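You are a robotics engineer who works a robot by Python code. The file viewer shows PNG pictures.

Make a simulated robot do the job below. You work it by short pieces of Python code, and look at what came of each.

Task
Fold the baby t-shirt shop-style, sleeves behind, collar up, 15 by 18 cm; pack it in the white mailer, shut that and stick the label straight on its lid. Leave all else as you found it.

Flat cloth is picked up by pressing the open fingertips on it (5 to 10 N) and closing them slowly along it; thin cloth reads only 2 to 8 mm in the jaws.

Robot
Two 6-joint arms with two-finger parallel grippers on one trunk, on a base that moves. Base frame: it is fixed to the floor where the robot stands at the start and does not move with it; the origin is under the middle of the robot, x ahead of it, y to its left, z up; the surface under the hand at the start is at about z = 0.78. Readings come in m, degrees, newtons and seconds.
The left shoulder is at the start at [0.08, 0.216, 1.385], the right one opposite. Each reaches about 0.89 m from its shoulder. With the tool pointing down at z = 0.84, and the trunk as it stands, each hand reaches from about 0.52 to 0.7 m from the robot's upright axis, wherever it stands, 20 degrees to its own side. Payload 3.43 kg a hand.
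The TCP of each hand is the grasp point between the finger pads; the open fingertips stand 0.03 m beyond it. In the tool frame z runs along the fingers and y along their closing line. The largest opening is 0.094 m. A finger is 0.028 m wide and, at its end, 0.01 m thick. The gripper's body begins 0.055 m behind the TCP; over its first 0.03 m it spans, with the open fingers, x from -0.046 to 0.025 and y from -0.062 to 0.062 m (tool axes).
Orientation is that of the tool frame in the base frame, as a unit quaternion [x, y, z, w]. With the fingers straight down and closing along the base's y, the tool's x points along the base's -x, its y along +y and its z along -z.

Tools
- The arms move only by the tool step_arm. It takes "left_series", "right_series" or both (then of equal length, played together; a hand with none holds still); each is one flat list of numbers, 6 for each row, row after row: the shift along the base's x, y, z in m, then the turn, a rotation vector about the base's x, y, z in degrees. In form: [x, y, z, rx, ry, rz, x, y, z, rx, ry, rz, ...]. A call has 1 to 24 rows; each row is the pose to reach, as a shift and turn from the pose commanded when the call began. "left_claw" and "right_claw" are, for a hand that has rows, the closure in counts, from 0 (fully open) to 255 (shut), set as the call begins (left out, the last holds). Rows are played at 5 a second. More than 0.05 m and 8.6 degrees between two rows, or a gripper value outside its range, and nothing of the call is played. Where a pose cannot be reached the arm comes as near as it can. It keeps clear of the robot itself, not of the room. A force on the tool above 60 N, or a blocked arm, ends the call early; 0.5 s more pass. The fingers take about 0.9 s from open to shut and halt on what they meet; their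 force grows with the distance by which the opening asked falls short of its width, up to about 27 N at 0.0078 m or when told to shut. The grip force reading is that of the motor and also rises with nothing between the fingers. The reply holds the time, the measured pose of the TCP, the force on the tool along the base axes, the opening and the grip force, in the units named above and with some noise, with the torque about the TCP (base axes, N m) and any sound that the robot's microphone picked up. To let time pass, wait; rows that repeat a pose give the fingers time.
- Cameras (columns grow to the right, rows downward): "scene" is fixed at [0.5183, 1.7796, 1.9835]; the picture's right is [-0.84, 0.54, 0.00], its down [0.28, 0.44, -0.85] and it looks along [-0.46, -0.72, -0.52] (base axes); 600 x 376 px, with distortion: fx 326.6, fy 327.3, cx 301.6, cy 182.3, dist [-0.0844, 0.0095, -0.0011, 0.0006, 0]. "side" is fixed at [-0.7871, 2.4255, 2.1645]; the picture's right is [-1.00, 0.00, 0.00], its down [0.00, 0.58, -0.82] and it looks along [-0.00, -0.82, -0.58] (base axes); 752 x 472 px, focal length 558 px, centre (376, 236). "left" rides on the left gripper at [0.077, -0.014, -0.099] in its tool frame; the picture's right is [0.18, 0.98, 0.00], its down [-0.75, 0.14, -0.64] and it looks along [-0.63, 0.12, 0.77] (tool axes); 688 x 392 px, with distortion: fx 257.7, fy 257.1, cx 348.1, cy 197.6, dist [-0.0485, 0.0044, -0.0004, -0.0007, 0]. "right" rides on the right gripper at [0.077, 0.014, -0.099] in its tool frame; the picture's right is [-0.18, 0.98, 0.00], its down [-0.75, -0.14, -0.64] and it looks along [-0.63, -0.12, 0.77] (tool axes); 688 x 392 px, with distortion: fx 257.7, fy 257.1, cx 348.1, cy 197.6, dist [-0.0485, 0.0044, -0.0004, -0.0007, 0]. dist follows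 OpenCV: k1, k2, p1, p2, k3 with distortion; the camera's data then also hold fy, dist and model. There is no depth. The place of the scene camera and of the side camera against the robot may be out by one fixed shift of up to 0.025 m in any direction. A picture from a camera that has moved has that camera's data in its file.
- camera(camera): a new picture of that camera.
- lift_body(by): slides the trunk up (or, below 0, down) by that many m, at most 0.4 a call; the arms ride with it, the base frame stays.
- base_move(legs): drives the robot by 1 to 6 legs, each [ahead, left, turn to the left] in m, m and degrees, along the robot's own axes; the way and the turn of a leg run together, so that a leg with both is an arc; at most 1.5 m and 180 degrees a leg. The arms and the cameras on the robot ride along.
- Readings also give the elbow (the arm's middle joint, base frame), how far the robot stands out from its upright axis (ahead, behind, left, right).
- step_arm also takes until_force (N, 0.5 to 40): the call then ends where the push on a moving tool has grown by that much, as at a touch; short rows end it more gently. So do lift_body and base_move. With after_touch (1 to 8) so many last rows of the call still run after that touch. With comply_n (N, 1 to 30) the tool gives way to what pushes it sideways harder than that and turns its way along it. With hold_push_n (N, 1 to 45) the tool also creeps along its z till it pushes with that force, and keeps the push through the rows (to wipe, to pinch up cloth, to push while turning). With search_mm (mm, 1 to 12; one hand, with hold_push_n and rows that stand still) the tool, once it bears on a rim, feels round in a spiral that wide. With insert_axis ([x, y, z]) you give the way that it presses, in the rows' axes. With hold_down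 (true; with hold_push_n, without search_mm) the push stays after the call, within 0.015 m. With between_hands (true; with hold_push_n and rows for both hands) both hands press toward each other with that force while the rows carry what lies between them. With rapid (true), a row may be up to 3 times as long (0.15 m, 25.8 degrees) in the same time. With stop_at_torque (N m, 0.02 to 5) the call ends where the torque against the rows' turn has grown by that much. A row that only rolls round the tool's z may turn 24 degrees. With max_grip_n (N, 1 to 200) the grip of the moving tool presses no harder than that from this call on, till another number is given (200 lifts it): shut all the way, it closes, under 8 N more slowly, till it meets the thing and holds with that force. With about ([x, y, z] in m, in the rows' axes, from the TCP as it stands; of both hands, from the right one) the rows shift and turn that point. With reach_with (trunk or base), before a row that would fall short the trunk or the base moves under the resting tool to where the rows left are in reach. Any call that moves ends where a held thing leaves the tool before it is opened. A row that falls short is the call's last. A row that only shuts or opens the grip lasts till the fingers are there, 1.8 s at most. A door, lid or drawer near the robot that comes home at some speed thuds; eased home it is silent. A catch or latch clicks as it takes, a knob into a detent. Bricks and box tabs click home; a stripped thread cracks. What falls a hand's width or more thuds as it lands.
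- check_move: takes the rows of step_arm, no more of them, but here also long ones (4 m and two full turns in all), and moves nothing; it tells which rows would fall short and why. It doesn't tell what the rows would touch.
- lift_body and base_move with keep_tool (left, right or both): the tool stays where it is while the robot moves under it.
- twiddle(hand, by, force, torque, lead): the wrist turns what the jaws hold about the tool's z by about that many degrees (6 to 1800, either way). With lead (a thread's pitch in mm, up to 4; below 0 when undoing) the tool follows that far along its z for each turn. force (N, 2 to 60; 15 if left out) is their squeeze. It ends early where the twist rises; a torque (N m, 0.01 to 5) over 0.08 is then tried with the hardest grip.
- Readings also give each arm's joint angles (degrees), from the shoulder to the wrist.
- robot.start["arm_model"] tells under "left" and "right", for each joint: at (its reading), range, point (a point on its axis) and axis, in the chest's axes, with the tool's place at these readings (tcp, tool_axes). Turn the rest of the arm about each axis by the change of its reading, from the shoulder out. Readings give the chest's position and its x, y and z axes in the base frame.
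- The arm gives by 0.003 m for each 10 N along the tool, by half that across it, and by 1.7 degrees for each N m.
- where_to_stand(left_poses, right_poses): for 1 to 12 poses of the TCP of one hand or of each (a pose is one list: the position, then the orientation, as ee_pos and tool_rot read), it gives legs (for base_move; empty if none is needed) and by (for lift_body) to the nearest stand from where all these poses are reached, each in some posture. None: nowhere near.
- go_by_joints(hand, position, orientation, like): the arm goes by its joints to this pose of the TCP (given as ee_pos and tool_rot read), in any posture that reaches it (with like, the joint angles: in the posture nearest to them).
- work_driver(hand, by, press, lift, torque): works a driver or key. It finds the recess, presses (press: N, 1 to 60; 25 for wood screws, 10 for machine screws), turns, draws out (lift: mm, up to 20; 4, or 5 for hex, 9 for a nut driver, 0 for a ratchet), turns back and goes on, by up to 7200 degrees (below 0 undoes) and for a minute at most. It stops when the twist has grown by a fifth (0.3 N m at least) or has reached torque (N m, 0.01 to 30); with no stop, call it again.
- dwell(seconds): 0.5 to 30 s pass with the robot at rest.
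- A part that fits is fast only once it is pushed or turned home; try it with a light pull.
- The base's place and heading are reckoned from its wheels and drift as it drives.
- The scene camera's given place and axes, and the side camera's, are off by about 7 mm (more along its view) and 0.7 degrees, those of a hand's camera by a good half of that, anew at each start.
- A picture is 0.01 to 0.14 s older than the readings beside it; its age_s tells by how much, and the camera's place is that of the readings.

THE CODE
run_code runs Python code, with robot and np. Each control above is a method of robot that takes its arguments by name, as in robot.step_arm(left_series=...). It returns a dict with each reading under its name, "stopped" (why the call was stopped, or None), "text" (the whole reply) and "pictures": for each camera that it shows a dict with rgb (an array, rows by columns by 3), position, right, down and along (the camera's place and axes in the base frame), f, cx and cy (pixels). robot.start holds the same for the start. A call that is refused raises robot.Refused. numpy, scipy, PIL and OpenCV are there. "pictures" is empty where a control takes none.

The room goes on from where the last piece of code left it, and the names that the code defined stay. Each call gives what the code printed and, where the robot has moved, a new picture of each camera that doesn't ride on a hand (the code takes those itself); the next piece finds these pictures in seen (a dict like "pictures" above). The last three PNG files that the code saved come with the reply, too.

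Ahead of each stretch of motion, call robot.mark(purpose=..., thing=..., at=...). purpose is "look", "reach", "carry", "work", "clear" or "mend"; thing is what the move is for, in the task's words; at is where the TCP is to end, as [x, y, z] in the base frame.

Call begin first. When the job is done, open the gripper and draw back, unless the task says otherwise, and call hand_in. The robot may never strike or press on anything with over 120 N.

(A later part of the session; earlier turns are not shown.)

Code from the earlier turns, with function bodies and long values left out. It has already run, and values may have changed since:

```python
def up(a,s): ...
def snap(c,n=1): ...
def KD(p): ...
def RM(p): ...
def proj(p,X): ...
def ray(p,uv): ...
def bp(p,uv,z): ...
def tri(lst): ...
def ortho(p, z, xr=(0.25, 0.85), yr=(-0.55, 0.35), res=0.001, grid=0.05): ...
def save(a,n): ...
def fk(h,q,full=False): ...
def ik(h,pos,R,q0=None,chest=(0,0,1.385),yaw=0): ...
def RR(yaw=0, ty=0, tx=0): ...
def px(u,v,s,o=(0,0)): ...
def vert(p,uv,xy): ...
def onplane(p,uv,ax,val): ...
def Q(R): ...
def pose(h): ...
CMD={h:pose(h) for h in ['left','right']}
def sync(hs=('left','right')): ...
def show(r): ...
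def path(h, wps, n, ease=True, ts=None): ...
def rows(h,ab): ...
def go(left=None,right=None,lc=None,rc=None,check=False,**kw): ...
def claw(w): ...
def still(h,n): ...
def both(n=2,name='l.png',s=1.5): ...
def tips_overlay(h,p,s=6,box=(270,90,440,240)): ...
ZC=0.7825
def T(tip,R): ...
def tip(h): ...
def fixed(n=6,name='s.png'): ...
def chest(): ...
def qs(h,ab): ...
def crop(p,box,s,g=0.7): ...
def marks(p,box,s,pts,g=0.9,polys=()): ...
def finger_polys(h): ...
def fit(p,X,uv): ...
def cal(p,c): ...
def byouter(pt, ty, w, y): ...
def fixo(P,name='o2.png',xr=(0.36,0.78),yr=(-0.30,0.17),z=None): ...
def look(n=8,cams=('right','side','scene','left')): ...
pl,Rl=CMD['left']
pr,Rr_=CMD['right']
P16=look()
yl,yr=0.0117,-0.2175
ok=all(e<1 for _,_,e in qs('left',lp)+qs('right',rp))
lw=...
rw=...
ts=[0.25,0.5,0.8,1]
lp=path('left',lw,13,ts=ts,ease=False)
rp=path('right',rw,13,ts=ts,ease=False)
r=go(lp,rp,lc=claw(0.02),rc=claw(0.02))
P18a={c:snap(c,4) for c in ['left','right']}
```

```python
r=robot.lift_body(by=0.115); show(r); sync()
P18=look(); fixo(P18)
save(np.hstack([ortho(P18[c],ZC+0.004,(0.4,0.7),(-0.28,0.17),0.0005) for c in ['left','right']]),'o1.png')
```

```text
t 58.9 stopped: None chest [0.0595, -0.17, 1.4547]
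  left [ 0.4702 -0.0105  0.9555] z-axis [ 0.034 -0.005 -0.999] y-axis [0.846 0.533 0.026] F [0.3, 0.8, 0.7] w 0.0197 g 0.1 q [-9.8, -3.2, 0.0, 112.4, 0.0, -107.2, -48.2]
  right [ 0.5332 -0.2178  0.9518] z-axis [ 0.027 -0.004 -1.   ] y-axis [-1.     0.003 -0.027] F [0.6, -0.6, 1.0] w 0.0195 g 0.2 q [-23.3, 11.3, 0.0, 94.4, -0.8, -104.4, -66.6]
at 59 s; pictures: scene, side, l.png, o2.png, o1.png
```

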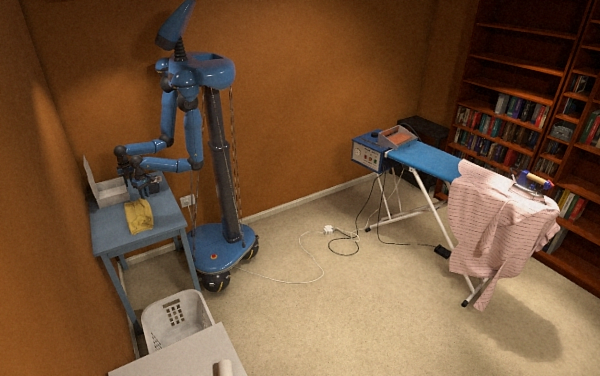

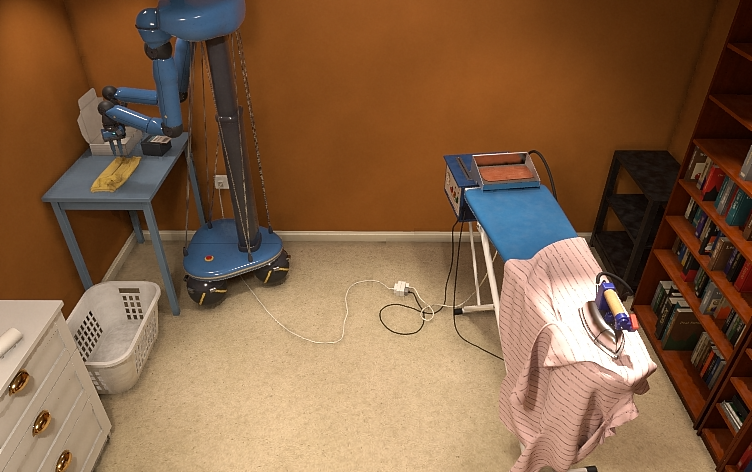

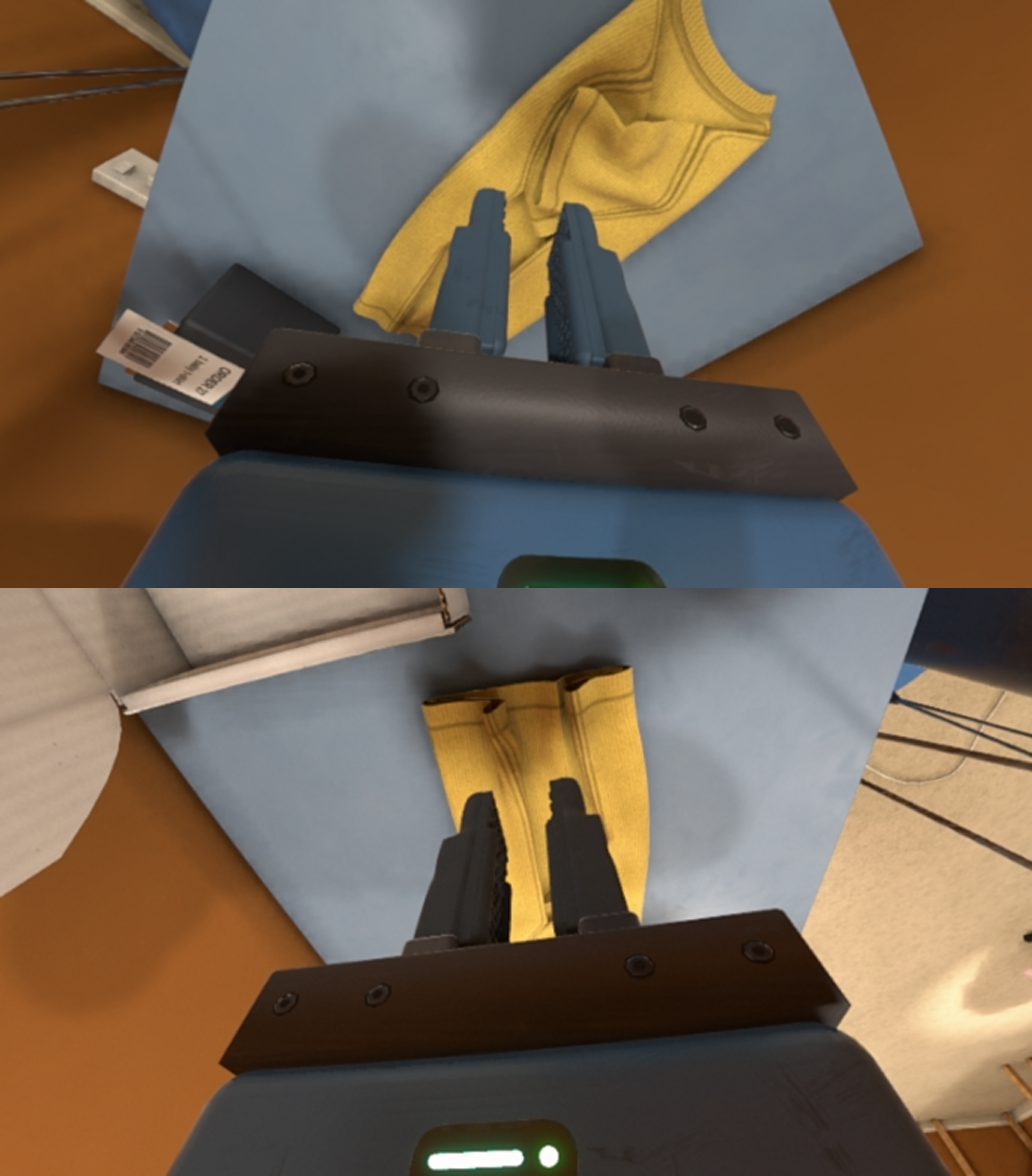

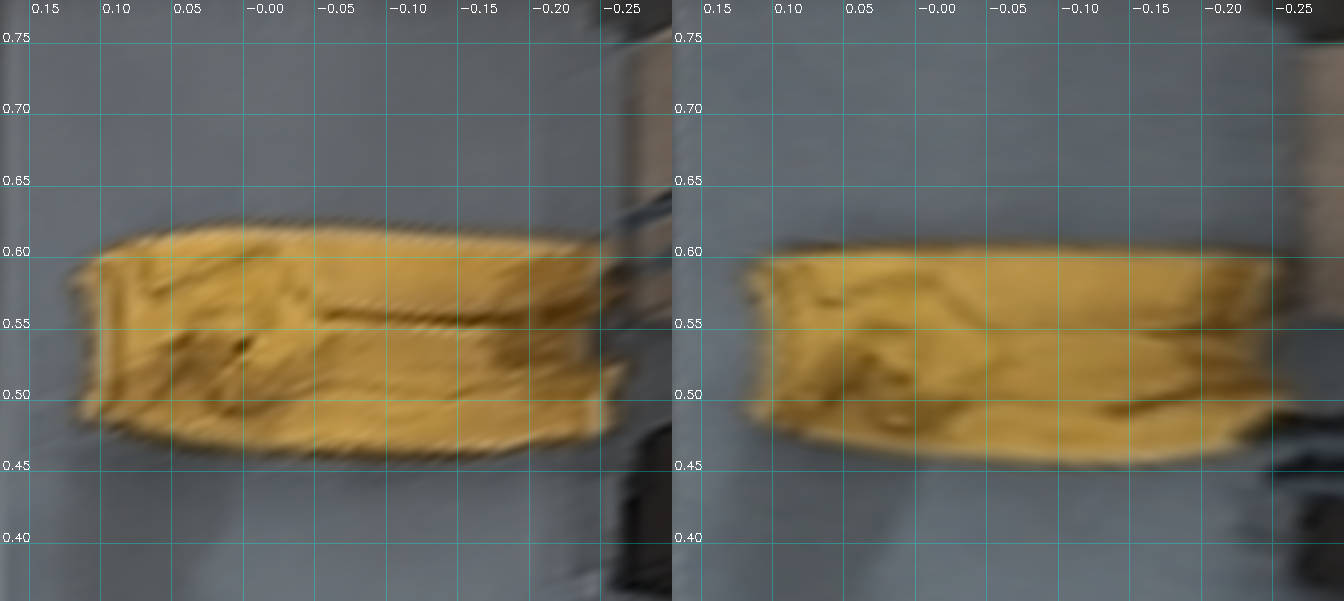

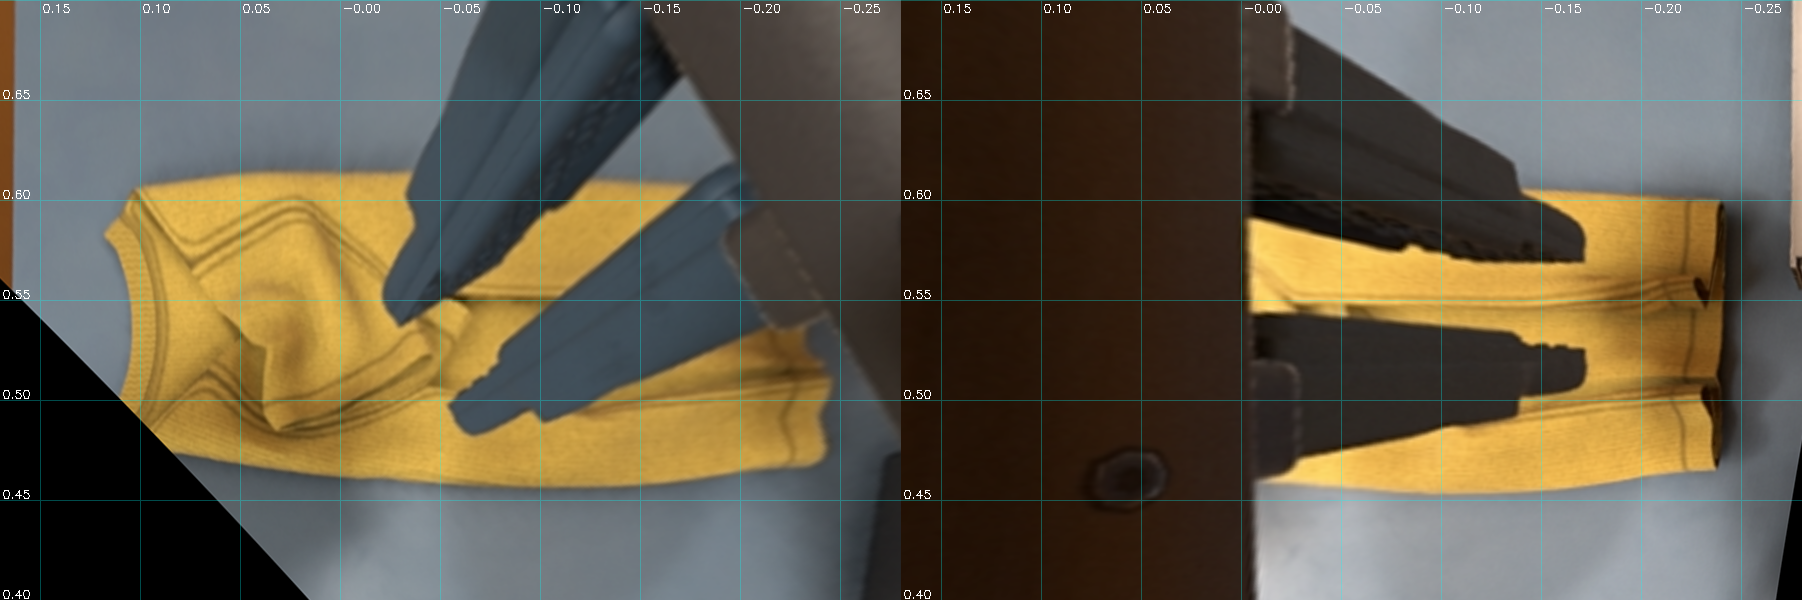

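```python
robot.mark(purpose='reach',thing='hem of the baby t-shirt',at=[0.531,-0.222,0.813])
lp=path('left',[([0.51,-0.15,0.90],RR(-20)),([0.531,-0.222,0.845],RR(0)),([0.531,-0.222,0.822],RR(0))],17,ts=[0.55,0.87,1])
rp=path('right',[([0.545,-0.35,0.96],RR(35)),([0.55,-0.415,0.955],RR(0))],17,ts=[0.55,1])
print(qs('left',lp),qs('right',rp)); go(lp,rp,check=True)
r=go(lp,rp,lc=claw(0.027),rc=claw(0.05))
P19=look()
save(tips_overlay('left',P19['left'],5,box=(240,70,470,250)),'o1.png')
```

```text
[(-107, 111, 0.0), (-107, 110, 0.0), (-106, 108, 0.0), (-105, 106, 0.0), (-104, 103, 0.0), (-103, 100, 0.0), (-101, 96, 0.0), (-99, 92, 0.0), (-97, 87, 0.0), (-94, 82, 0.0), (-91, 76, 0.0), (-88, 70, 0.0), (-84, 64, 0.0), (-82, 61, 0.0), (-80, 58, 0.0), (-78, 56, 0.0), (-77, 54, 0.0)] [(-105, 95, 0.0), (-105, 96, 0.0), (-106, 96, 0.0), (-106, 97, 0.0), (-107, 98, 0.0), (-107, 98, 0.0), (-107, 99, 0.0), (-108, 99, 0.0), (-108, 99, 0.0), (-108, 99, 0.0), (-108, 99, 0.0), (-108, 98, 0.0), (-107, 98, 0.0), (-107, 98, 0.0), (-107, 98, 0.0), (-107, 97, 0.0), (-107, 97, 0.0)]
every row is in reach
t 62.7 stopped: None chest [0.0596, -0.1702, 1.4547]
  left [ 0.5316 -0.2219  0.8233] z-axis [-0.    -0.004 -1.   ] y-axis [ 0.002  1.    -0.004] F [-0.3, -0.7, 1.2] w 0.0267 g 0.0 q [-34.3, 22.5, 0.0, 54.9, 0.2, -77.2, 34.0]
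  right [ 0.5495 -0.4152  0.956 ] z-axis [ 0.004 -0.002 -1.   ] y-axis [ 0.     1.    -0.002] F [0.9, 1.0, 0.8] w 0.0506 g 0.1 q [4.2, 9.4, 0.0, 97.7, -0.1, -106.9, -4.1]
  > left joints allow a turn about the tool's z of: [200.0, -130.0]
  > right joints allow a turn about the tool's z of: [170.0, -160.0]
at 63 s; pictures: scene, side, l.png, o1.png
```

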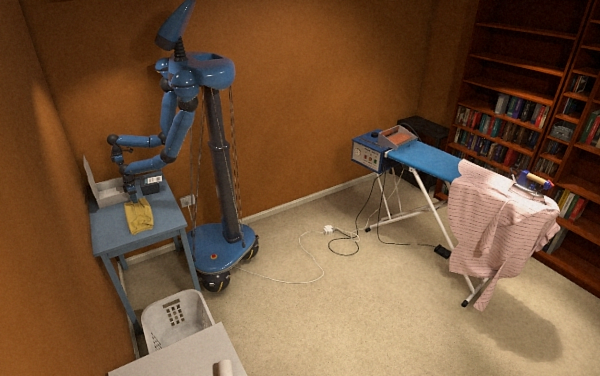

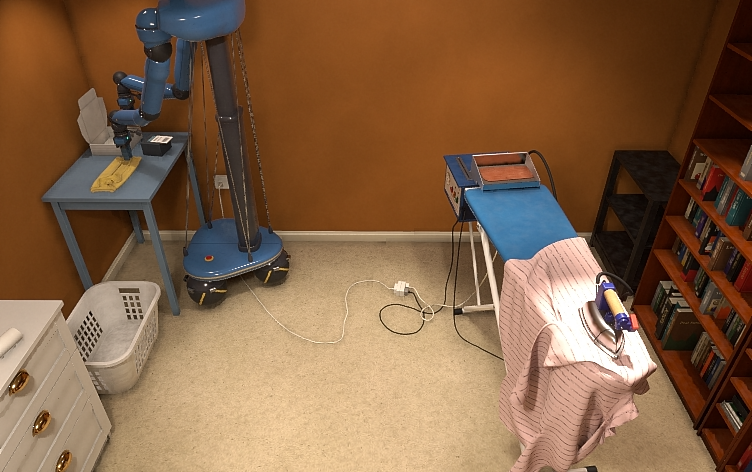

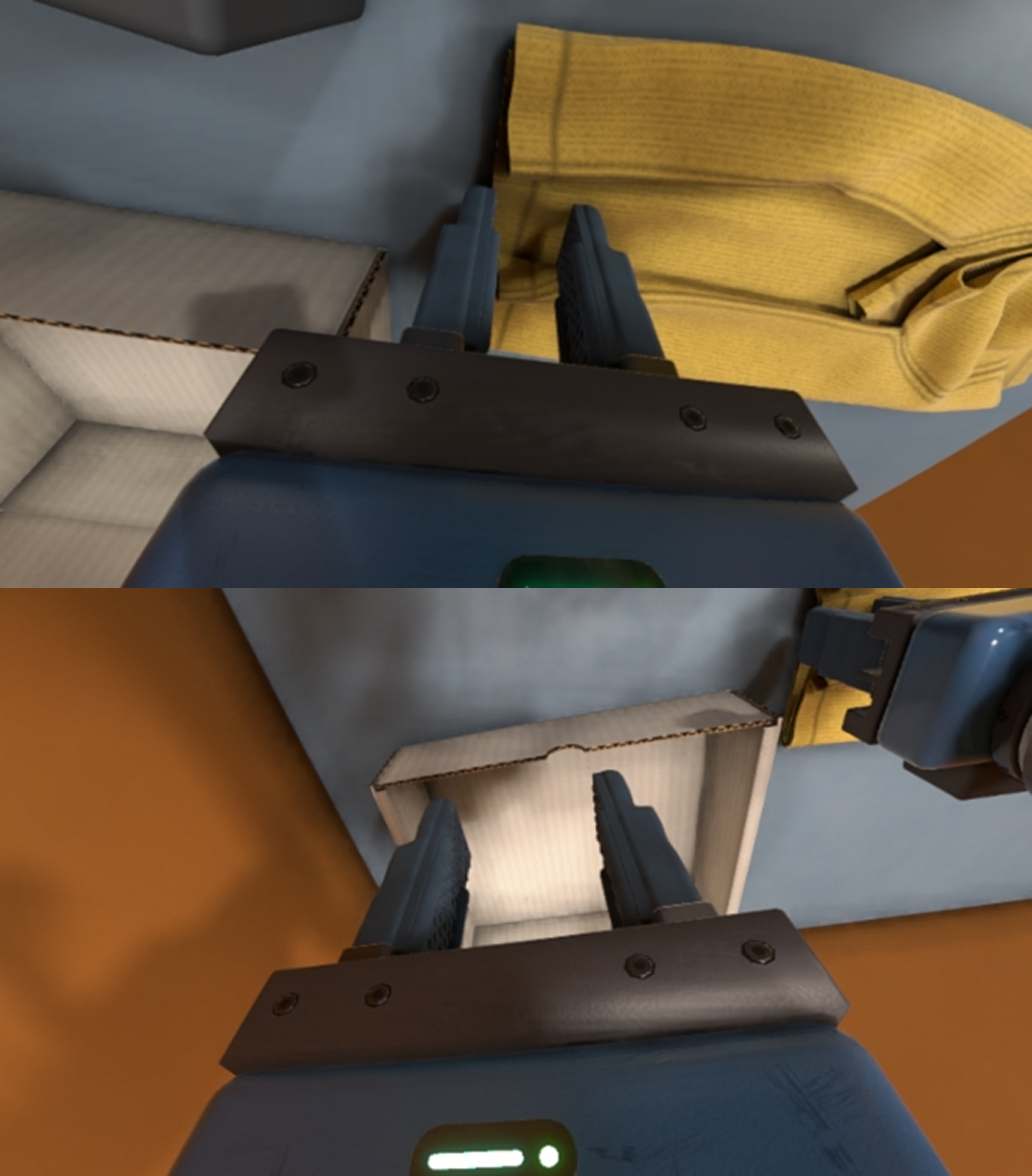

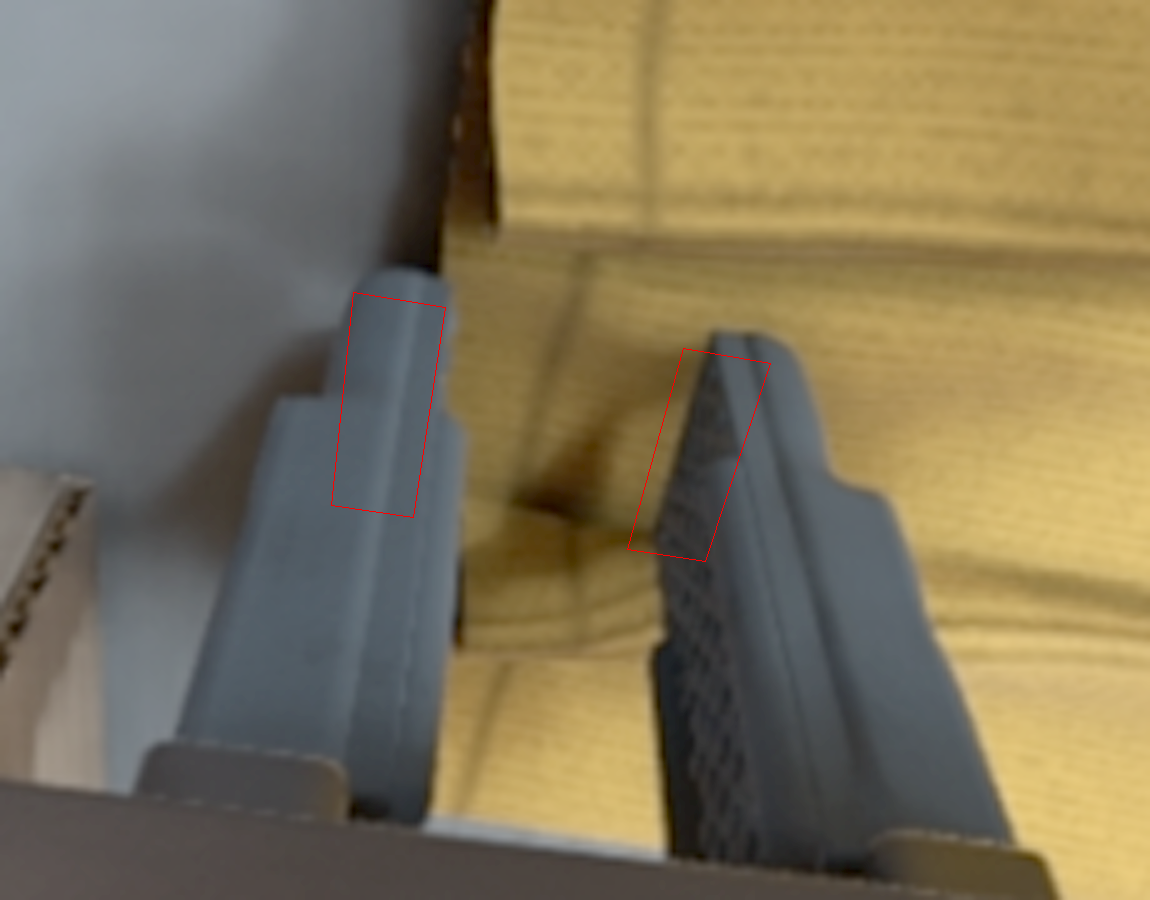

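```python
pl,Rl=CMD['left']
lp=[(pl+[0,0.004,-0.002],Rl),(pl+[0,0.0045,-0.006],Rl)]+[(pl+[0,0.0045,-0.0085],Rl)]*5
r=go(lp,None,hold_push_n=7)
if r['left_wrist_force'][2]>4.5:
    robot.mark(purpose='work',thing='pinch the hem of the baby t-shirt',at=list(CMD['left'][0]))
    r=go(still('left',6),None,lc=255,hold_push_n=7,max_grip_n=7.5)
P20=look(); fixo(P20)
```

```text
t 64.2 stopped: None chest [0.0586, -0.1699, 1.4547]
  left [ 0.5317 -0.2173  0.8128] z-axis [-0.    -0.006 -1.   ] y-axis [ 0.002  1.    -0.006] F [-2.0, 2.6, 6.5] w 0.0267 g 0.0 q [-33.8, 22.9, 0.0, 52.1, 0.2, -74.8, 33.5]
  right [ 0.5492 -0.4148  0.956 ] z-axis [ 0.004 -0.002 -1.   ] y-axis [-0.002  1.    -0.002] F [0.8, 0.9, 1.0] w 0.0506 g 0.0 q [4.2, 9.4, 0.0, 97.6, -0.1, -106.8, -4.2]
  > left joints allow a turn about the tool's z of: [200.0, -130.0]
  (sync left )
t 67.4 stopped: None chest [0.0587, -0.1699, 1.4546]
  left [ 0.5321 -0.2181  0.8126] z-axis [ 0.004 -0.006 -1.   ] y-axis [ 0.002  1.    -0.006] F [-0.6, 1.4, 6.9] w 0.0027 g 7.3 q [-33.9, 22.9, 0.0, 52.1, 0.3, -74.6, 33.6]
  right [ 0.5492 -0.4149  0.956 ] z-axis [ 0.004 -0.002 -1.   ] y-axis [-0.002  1.    -0.002] F [0.8, 0.9, 0.9] w 0.0506 g 0.1 q [4.2, 9.4, 0.0, 97.6, -0.1, -106.8, -4.2]
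  > left joints allow a turn about the tool's z of: [200.0, -130.0]
  (sync left )
at 67 s; pictures: scene, side, l.png, o2.png
```

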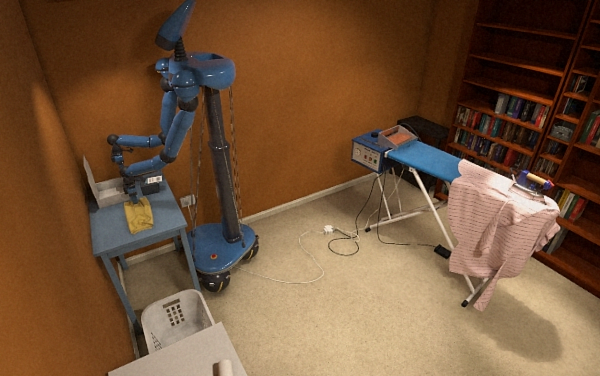

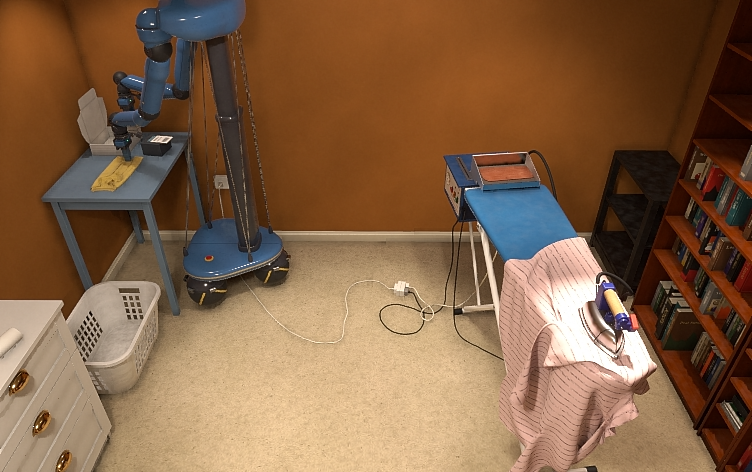

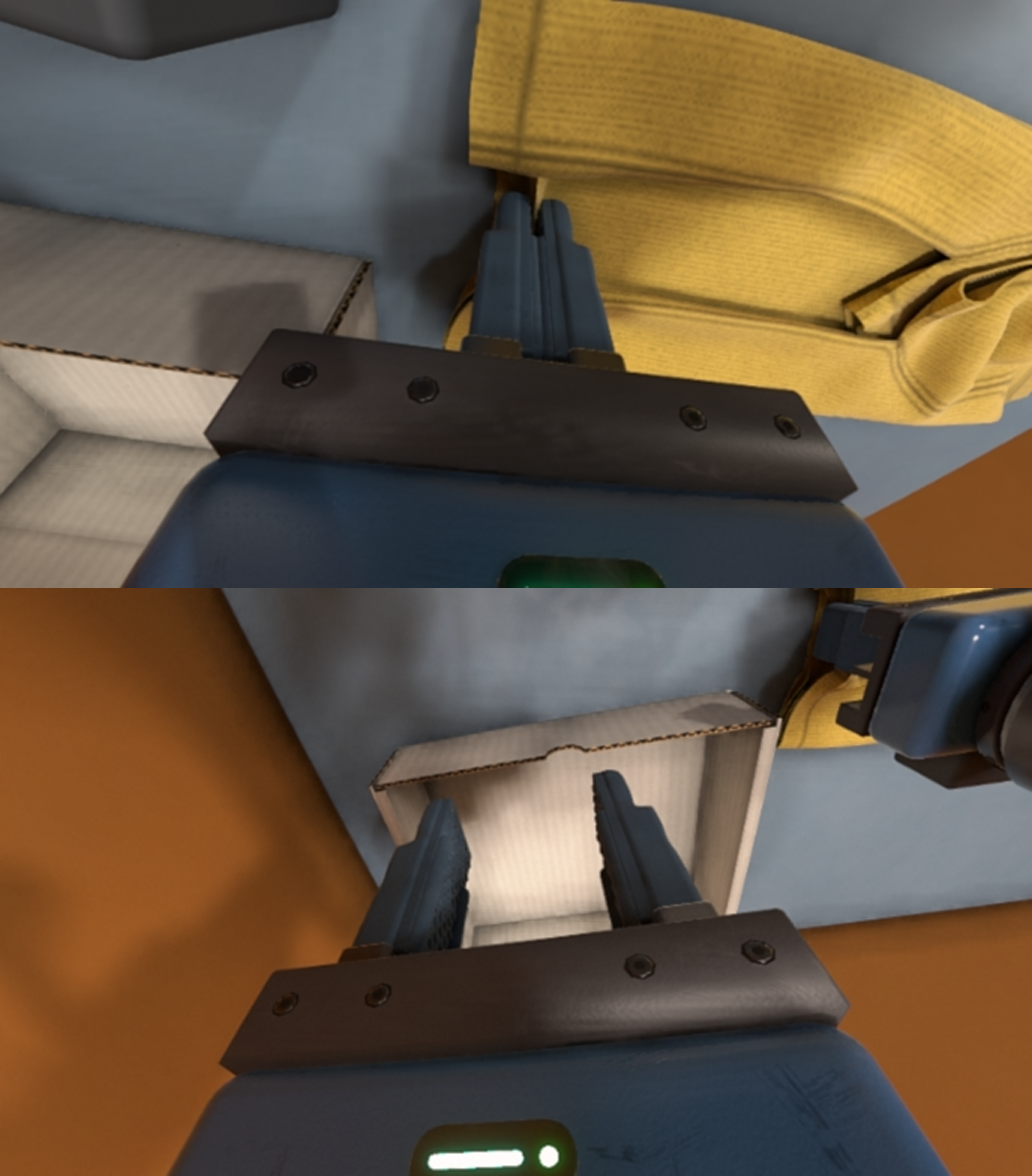

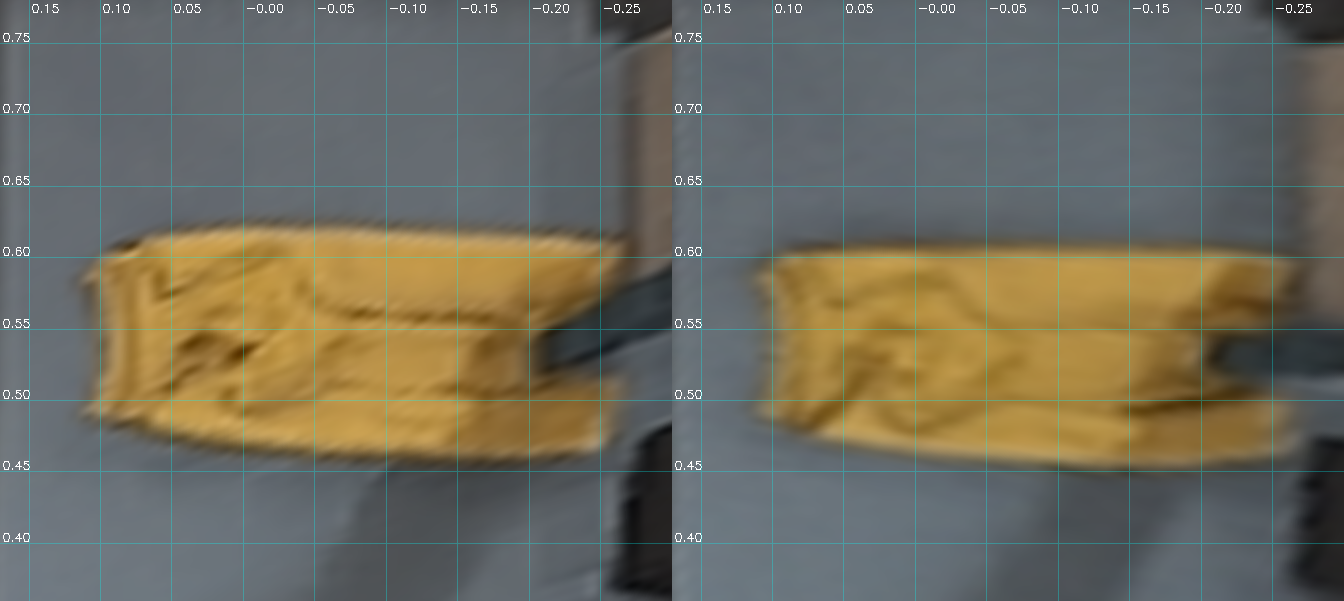

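```python
P20={c:snap(c,16) for c in ['left','right']}
save(np.hstack([crop(P20['left'],(290,90,410,240),6,0.55),crop(P20['right'],(495,0,615,150),6,0.5)]),'l.png')
```

```text
at 67 s; pictures: l.png
```

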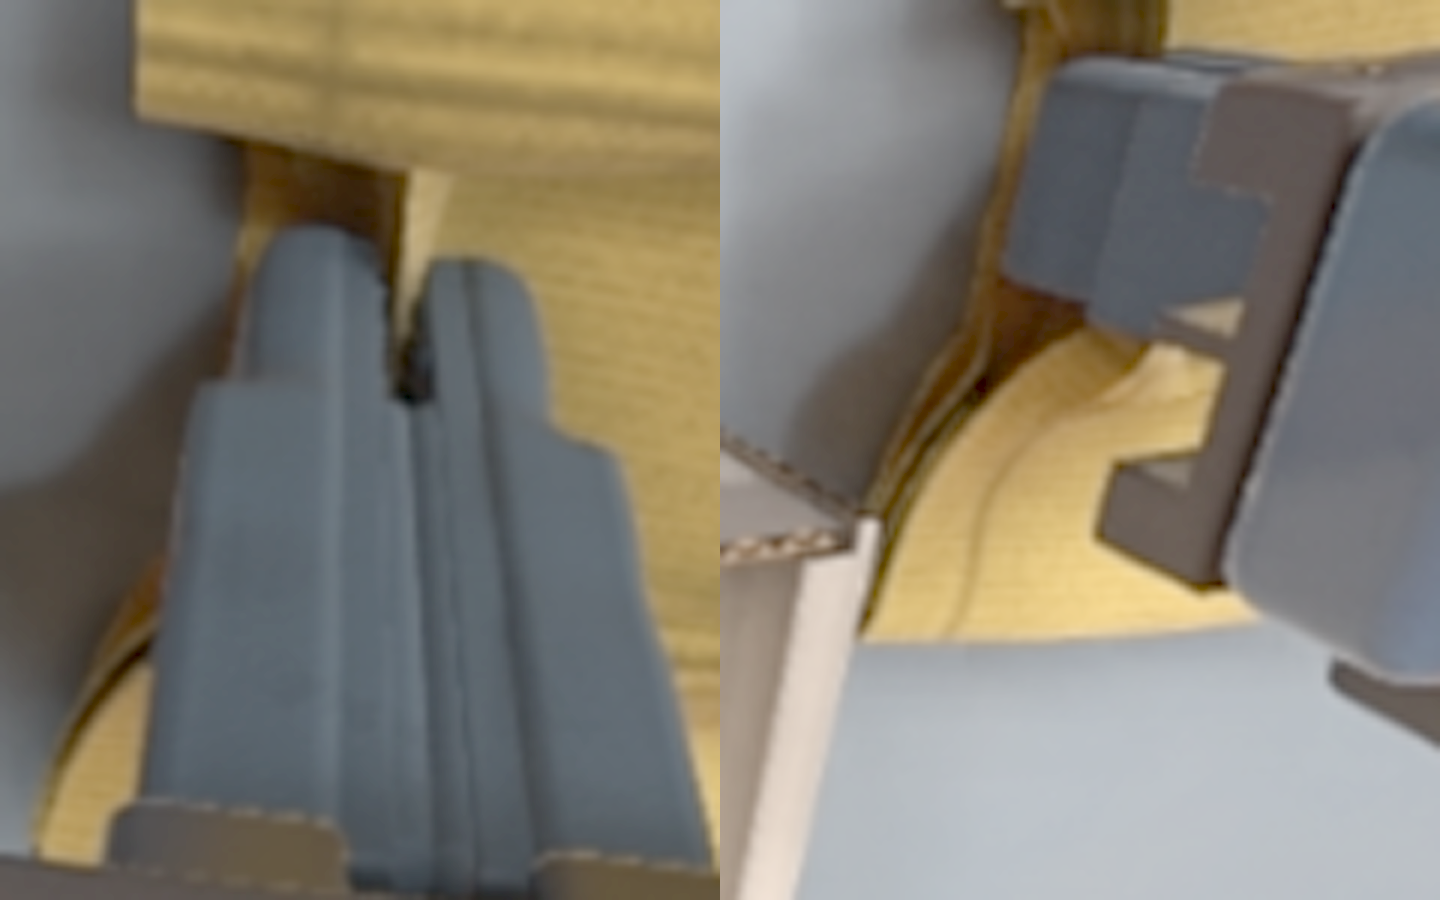

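```python
robot.mark(purpose='work',thing='fold the baby t-shirt in half, hem to collar',at=[0.534,0.08,0.83])
xl=0.532
lw=[T([xl,-0.214,ZC+0.016],RR(0)),T([xl,-0.190,ZC+0.050],RR(0,0,-2)),T([xl,-0.165,ZC+0.078],RR(0,0,-4))]
lp=path('left',lw,8); print(qs('left',lp))
r=go(lp,None,lc=255,max_grip_n=25)
P21=look(); _=fixed()
```

```text
[(-77, 55, 0.0), (-79, 58, 0.0), (-82, 63, 0.0), (-85, 68, 0.0), (-87, 72, 0.0), (-89, 76, 0.0), (-91, 79, 0.0), (-92, 80, 0.0)]
t 69.4 stopped: None chest [0.0595, -0.1698, 1.4547]
  left [ 0.531  -0.162   0.8876] z-axis [ 0.    -0.066 -0.998] y-axis [-0.002  0.998 -0.066] F [0.2, -0.4, -0.6] w 0.0026 g 6.4 q [-26.5, 13.1, 0.0, 80.4, 3.4, -91.7, 26.7]
  right [ 0.5497 -0.4149  0.9558] z-axis [ 0.004 -0.002 -1.   ] y-axis [-0.002  1.    -0.002] F [0.1, 0.8, 1.2] w 0.0506 g 0.1 q [4.2, 9.4, 0.0, 97.6, -0.1, -106.9, -4.2]
  > left joints allow a turn about the tool's z of: [190.0, -140.0]
at 70 s; pictures: scene, side, l.png, s.png
```

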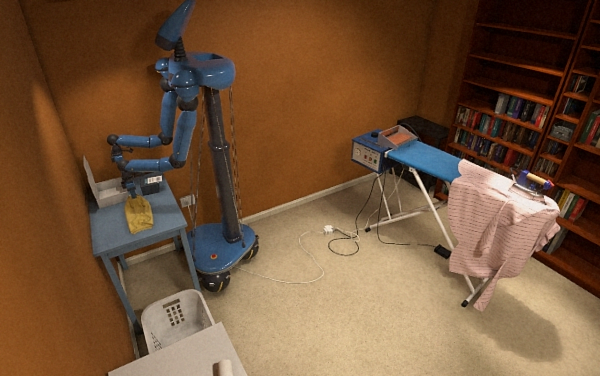

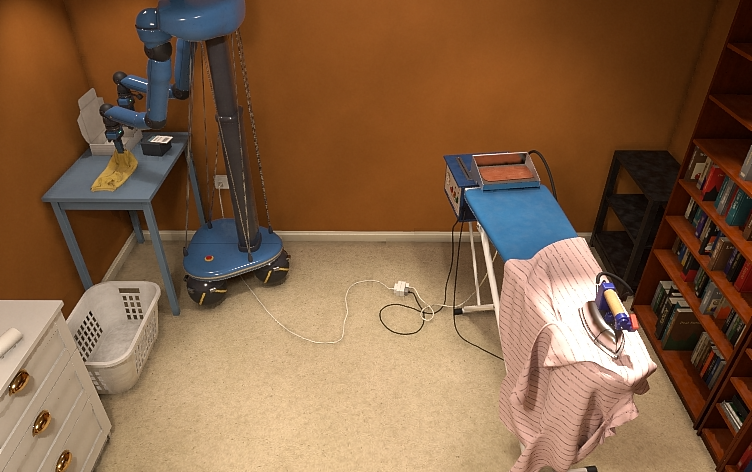

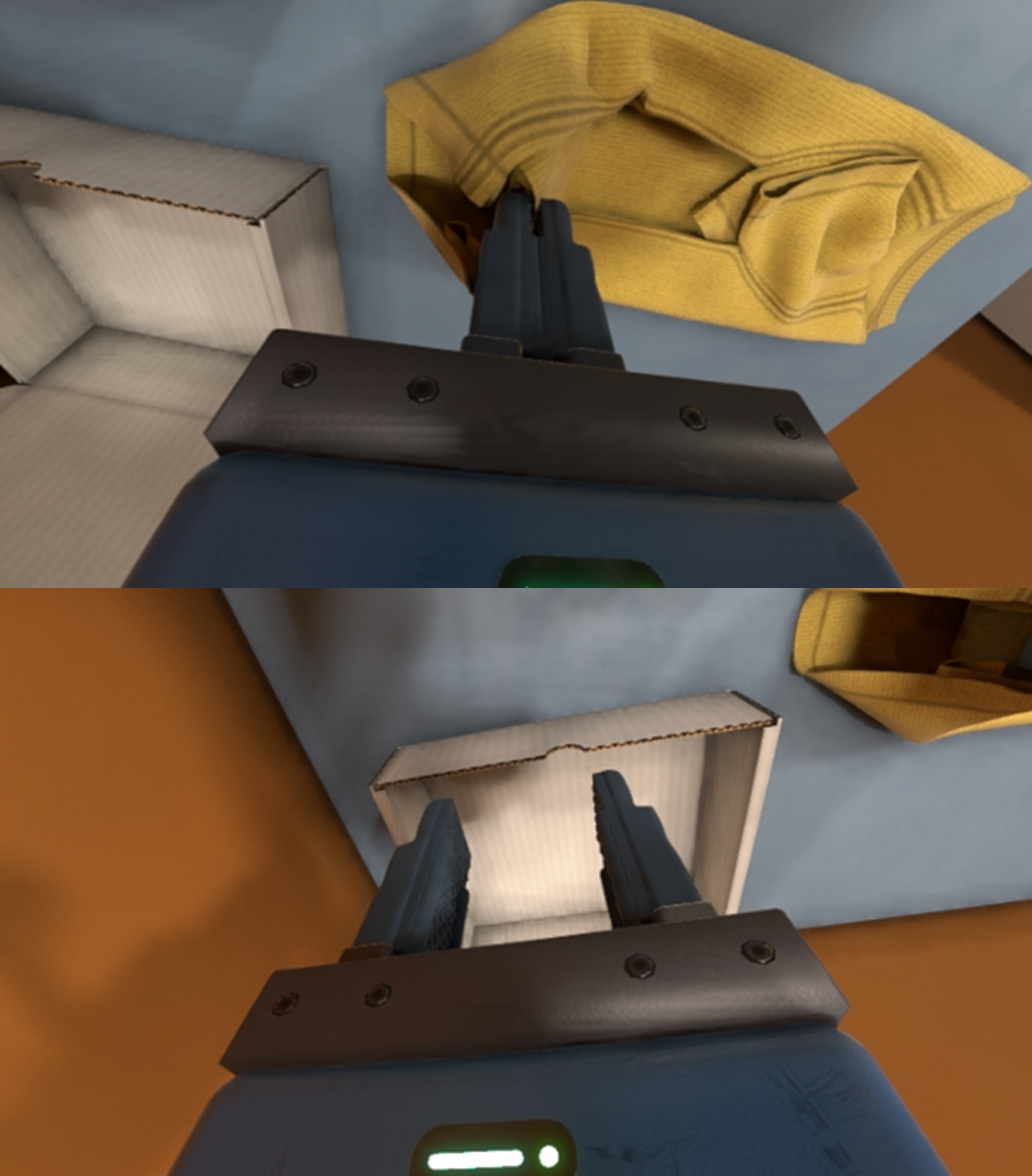

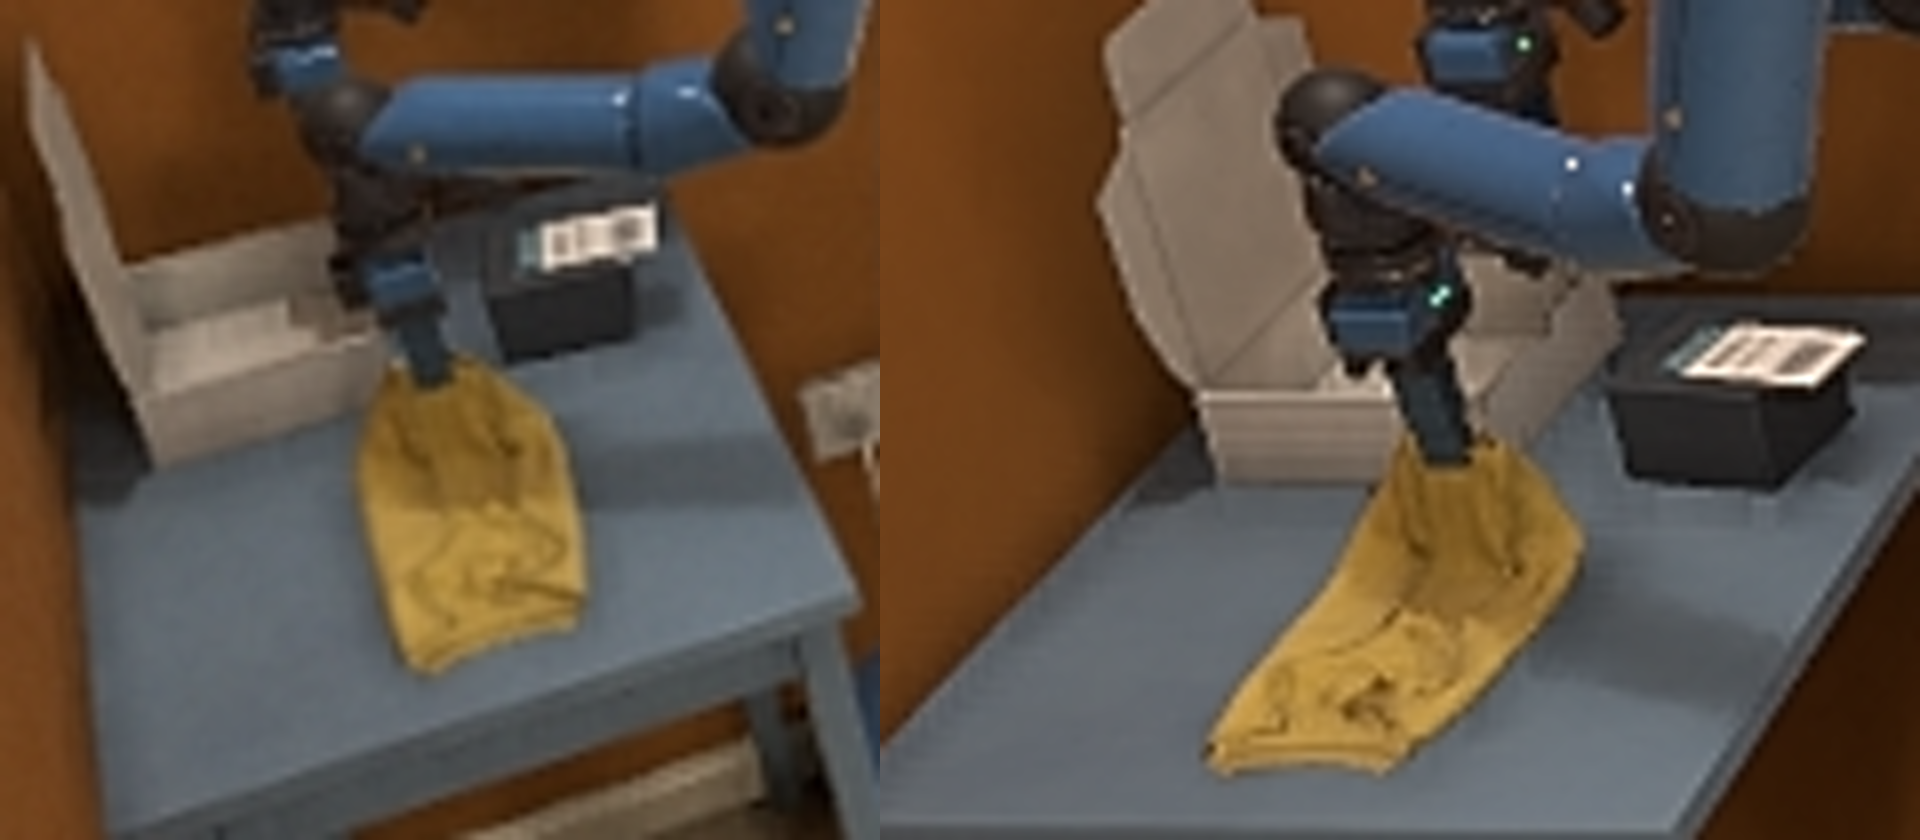

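```python
robot.mark(purpose='mend',thing='hem of the baby t-shirt',at=[0.532,-0.222,0.822])
lw=[T([xl,-0.194,ZC+0.050],RR(0,0,-2)),T([xl,-0.217,ZC+0.020],RR(0)),T([xl,-0.222,ZC+0.008],RR(0))]
lp=path('left',lw,8)
r=go(lp,None)
P22=look(); fixo(P22)
save(np.hstack([crop(P22['left'],(270,40,430,240),5,0.55),crop(P22['right'],(470,0,630,200),5,0.5)]),'o1.png')
```

```text
t 71.4 stopped: None chest [0.0595, -0.1701, 1.4547]
  left [ 0.5309 -0.2211  0.818 ] z-axis [-0.004 -0.002 -1.   ] y-axis [-0.004  1.    -0.002] F [0.4, 0.2, 2.6] w 0.0027 g 6.6 q [-34.3, 22.9, 0.0, 53.2, 0.2, -76.2, 34.3]
  right [ 0.5497 -0.415   0.9558] z-axis [ 0.004 -0.002 -1.   ] y-axis [-0.002  1.    -0.002] F [0.2, 1.0, 1.3] w 0.0506 g 0.1 q [4.2, 9.4, 0.0, 97.6, -0.1, -106.8, -4.2]
  > left joints allow a turn about the tool's z of: [200.0, -130.0]
at 71 s; pictures: scene, side, l.png, o2.png, o1.png
```

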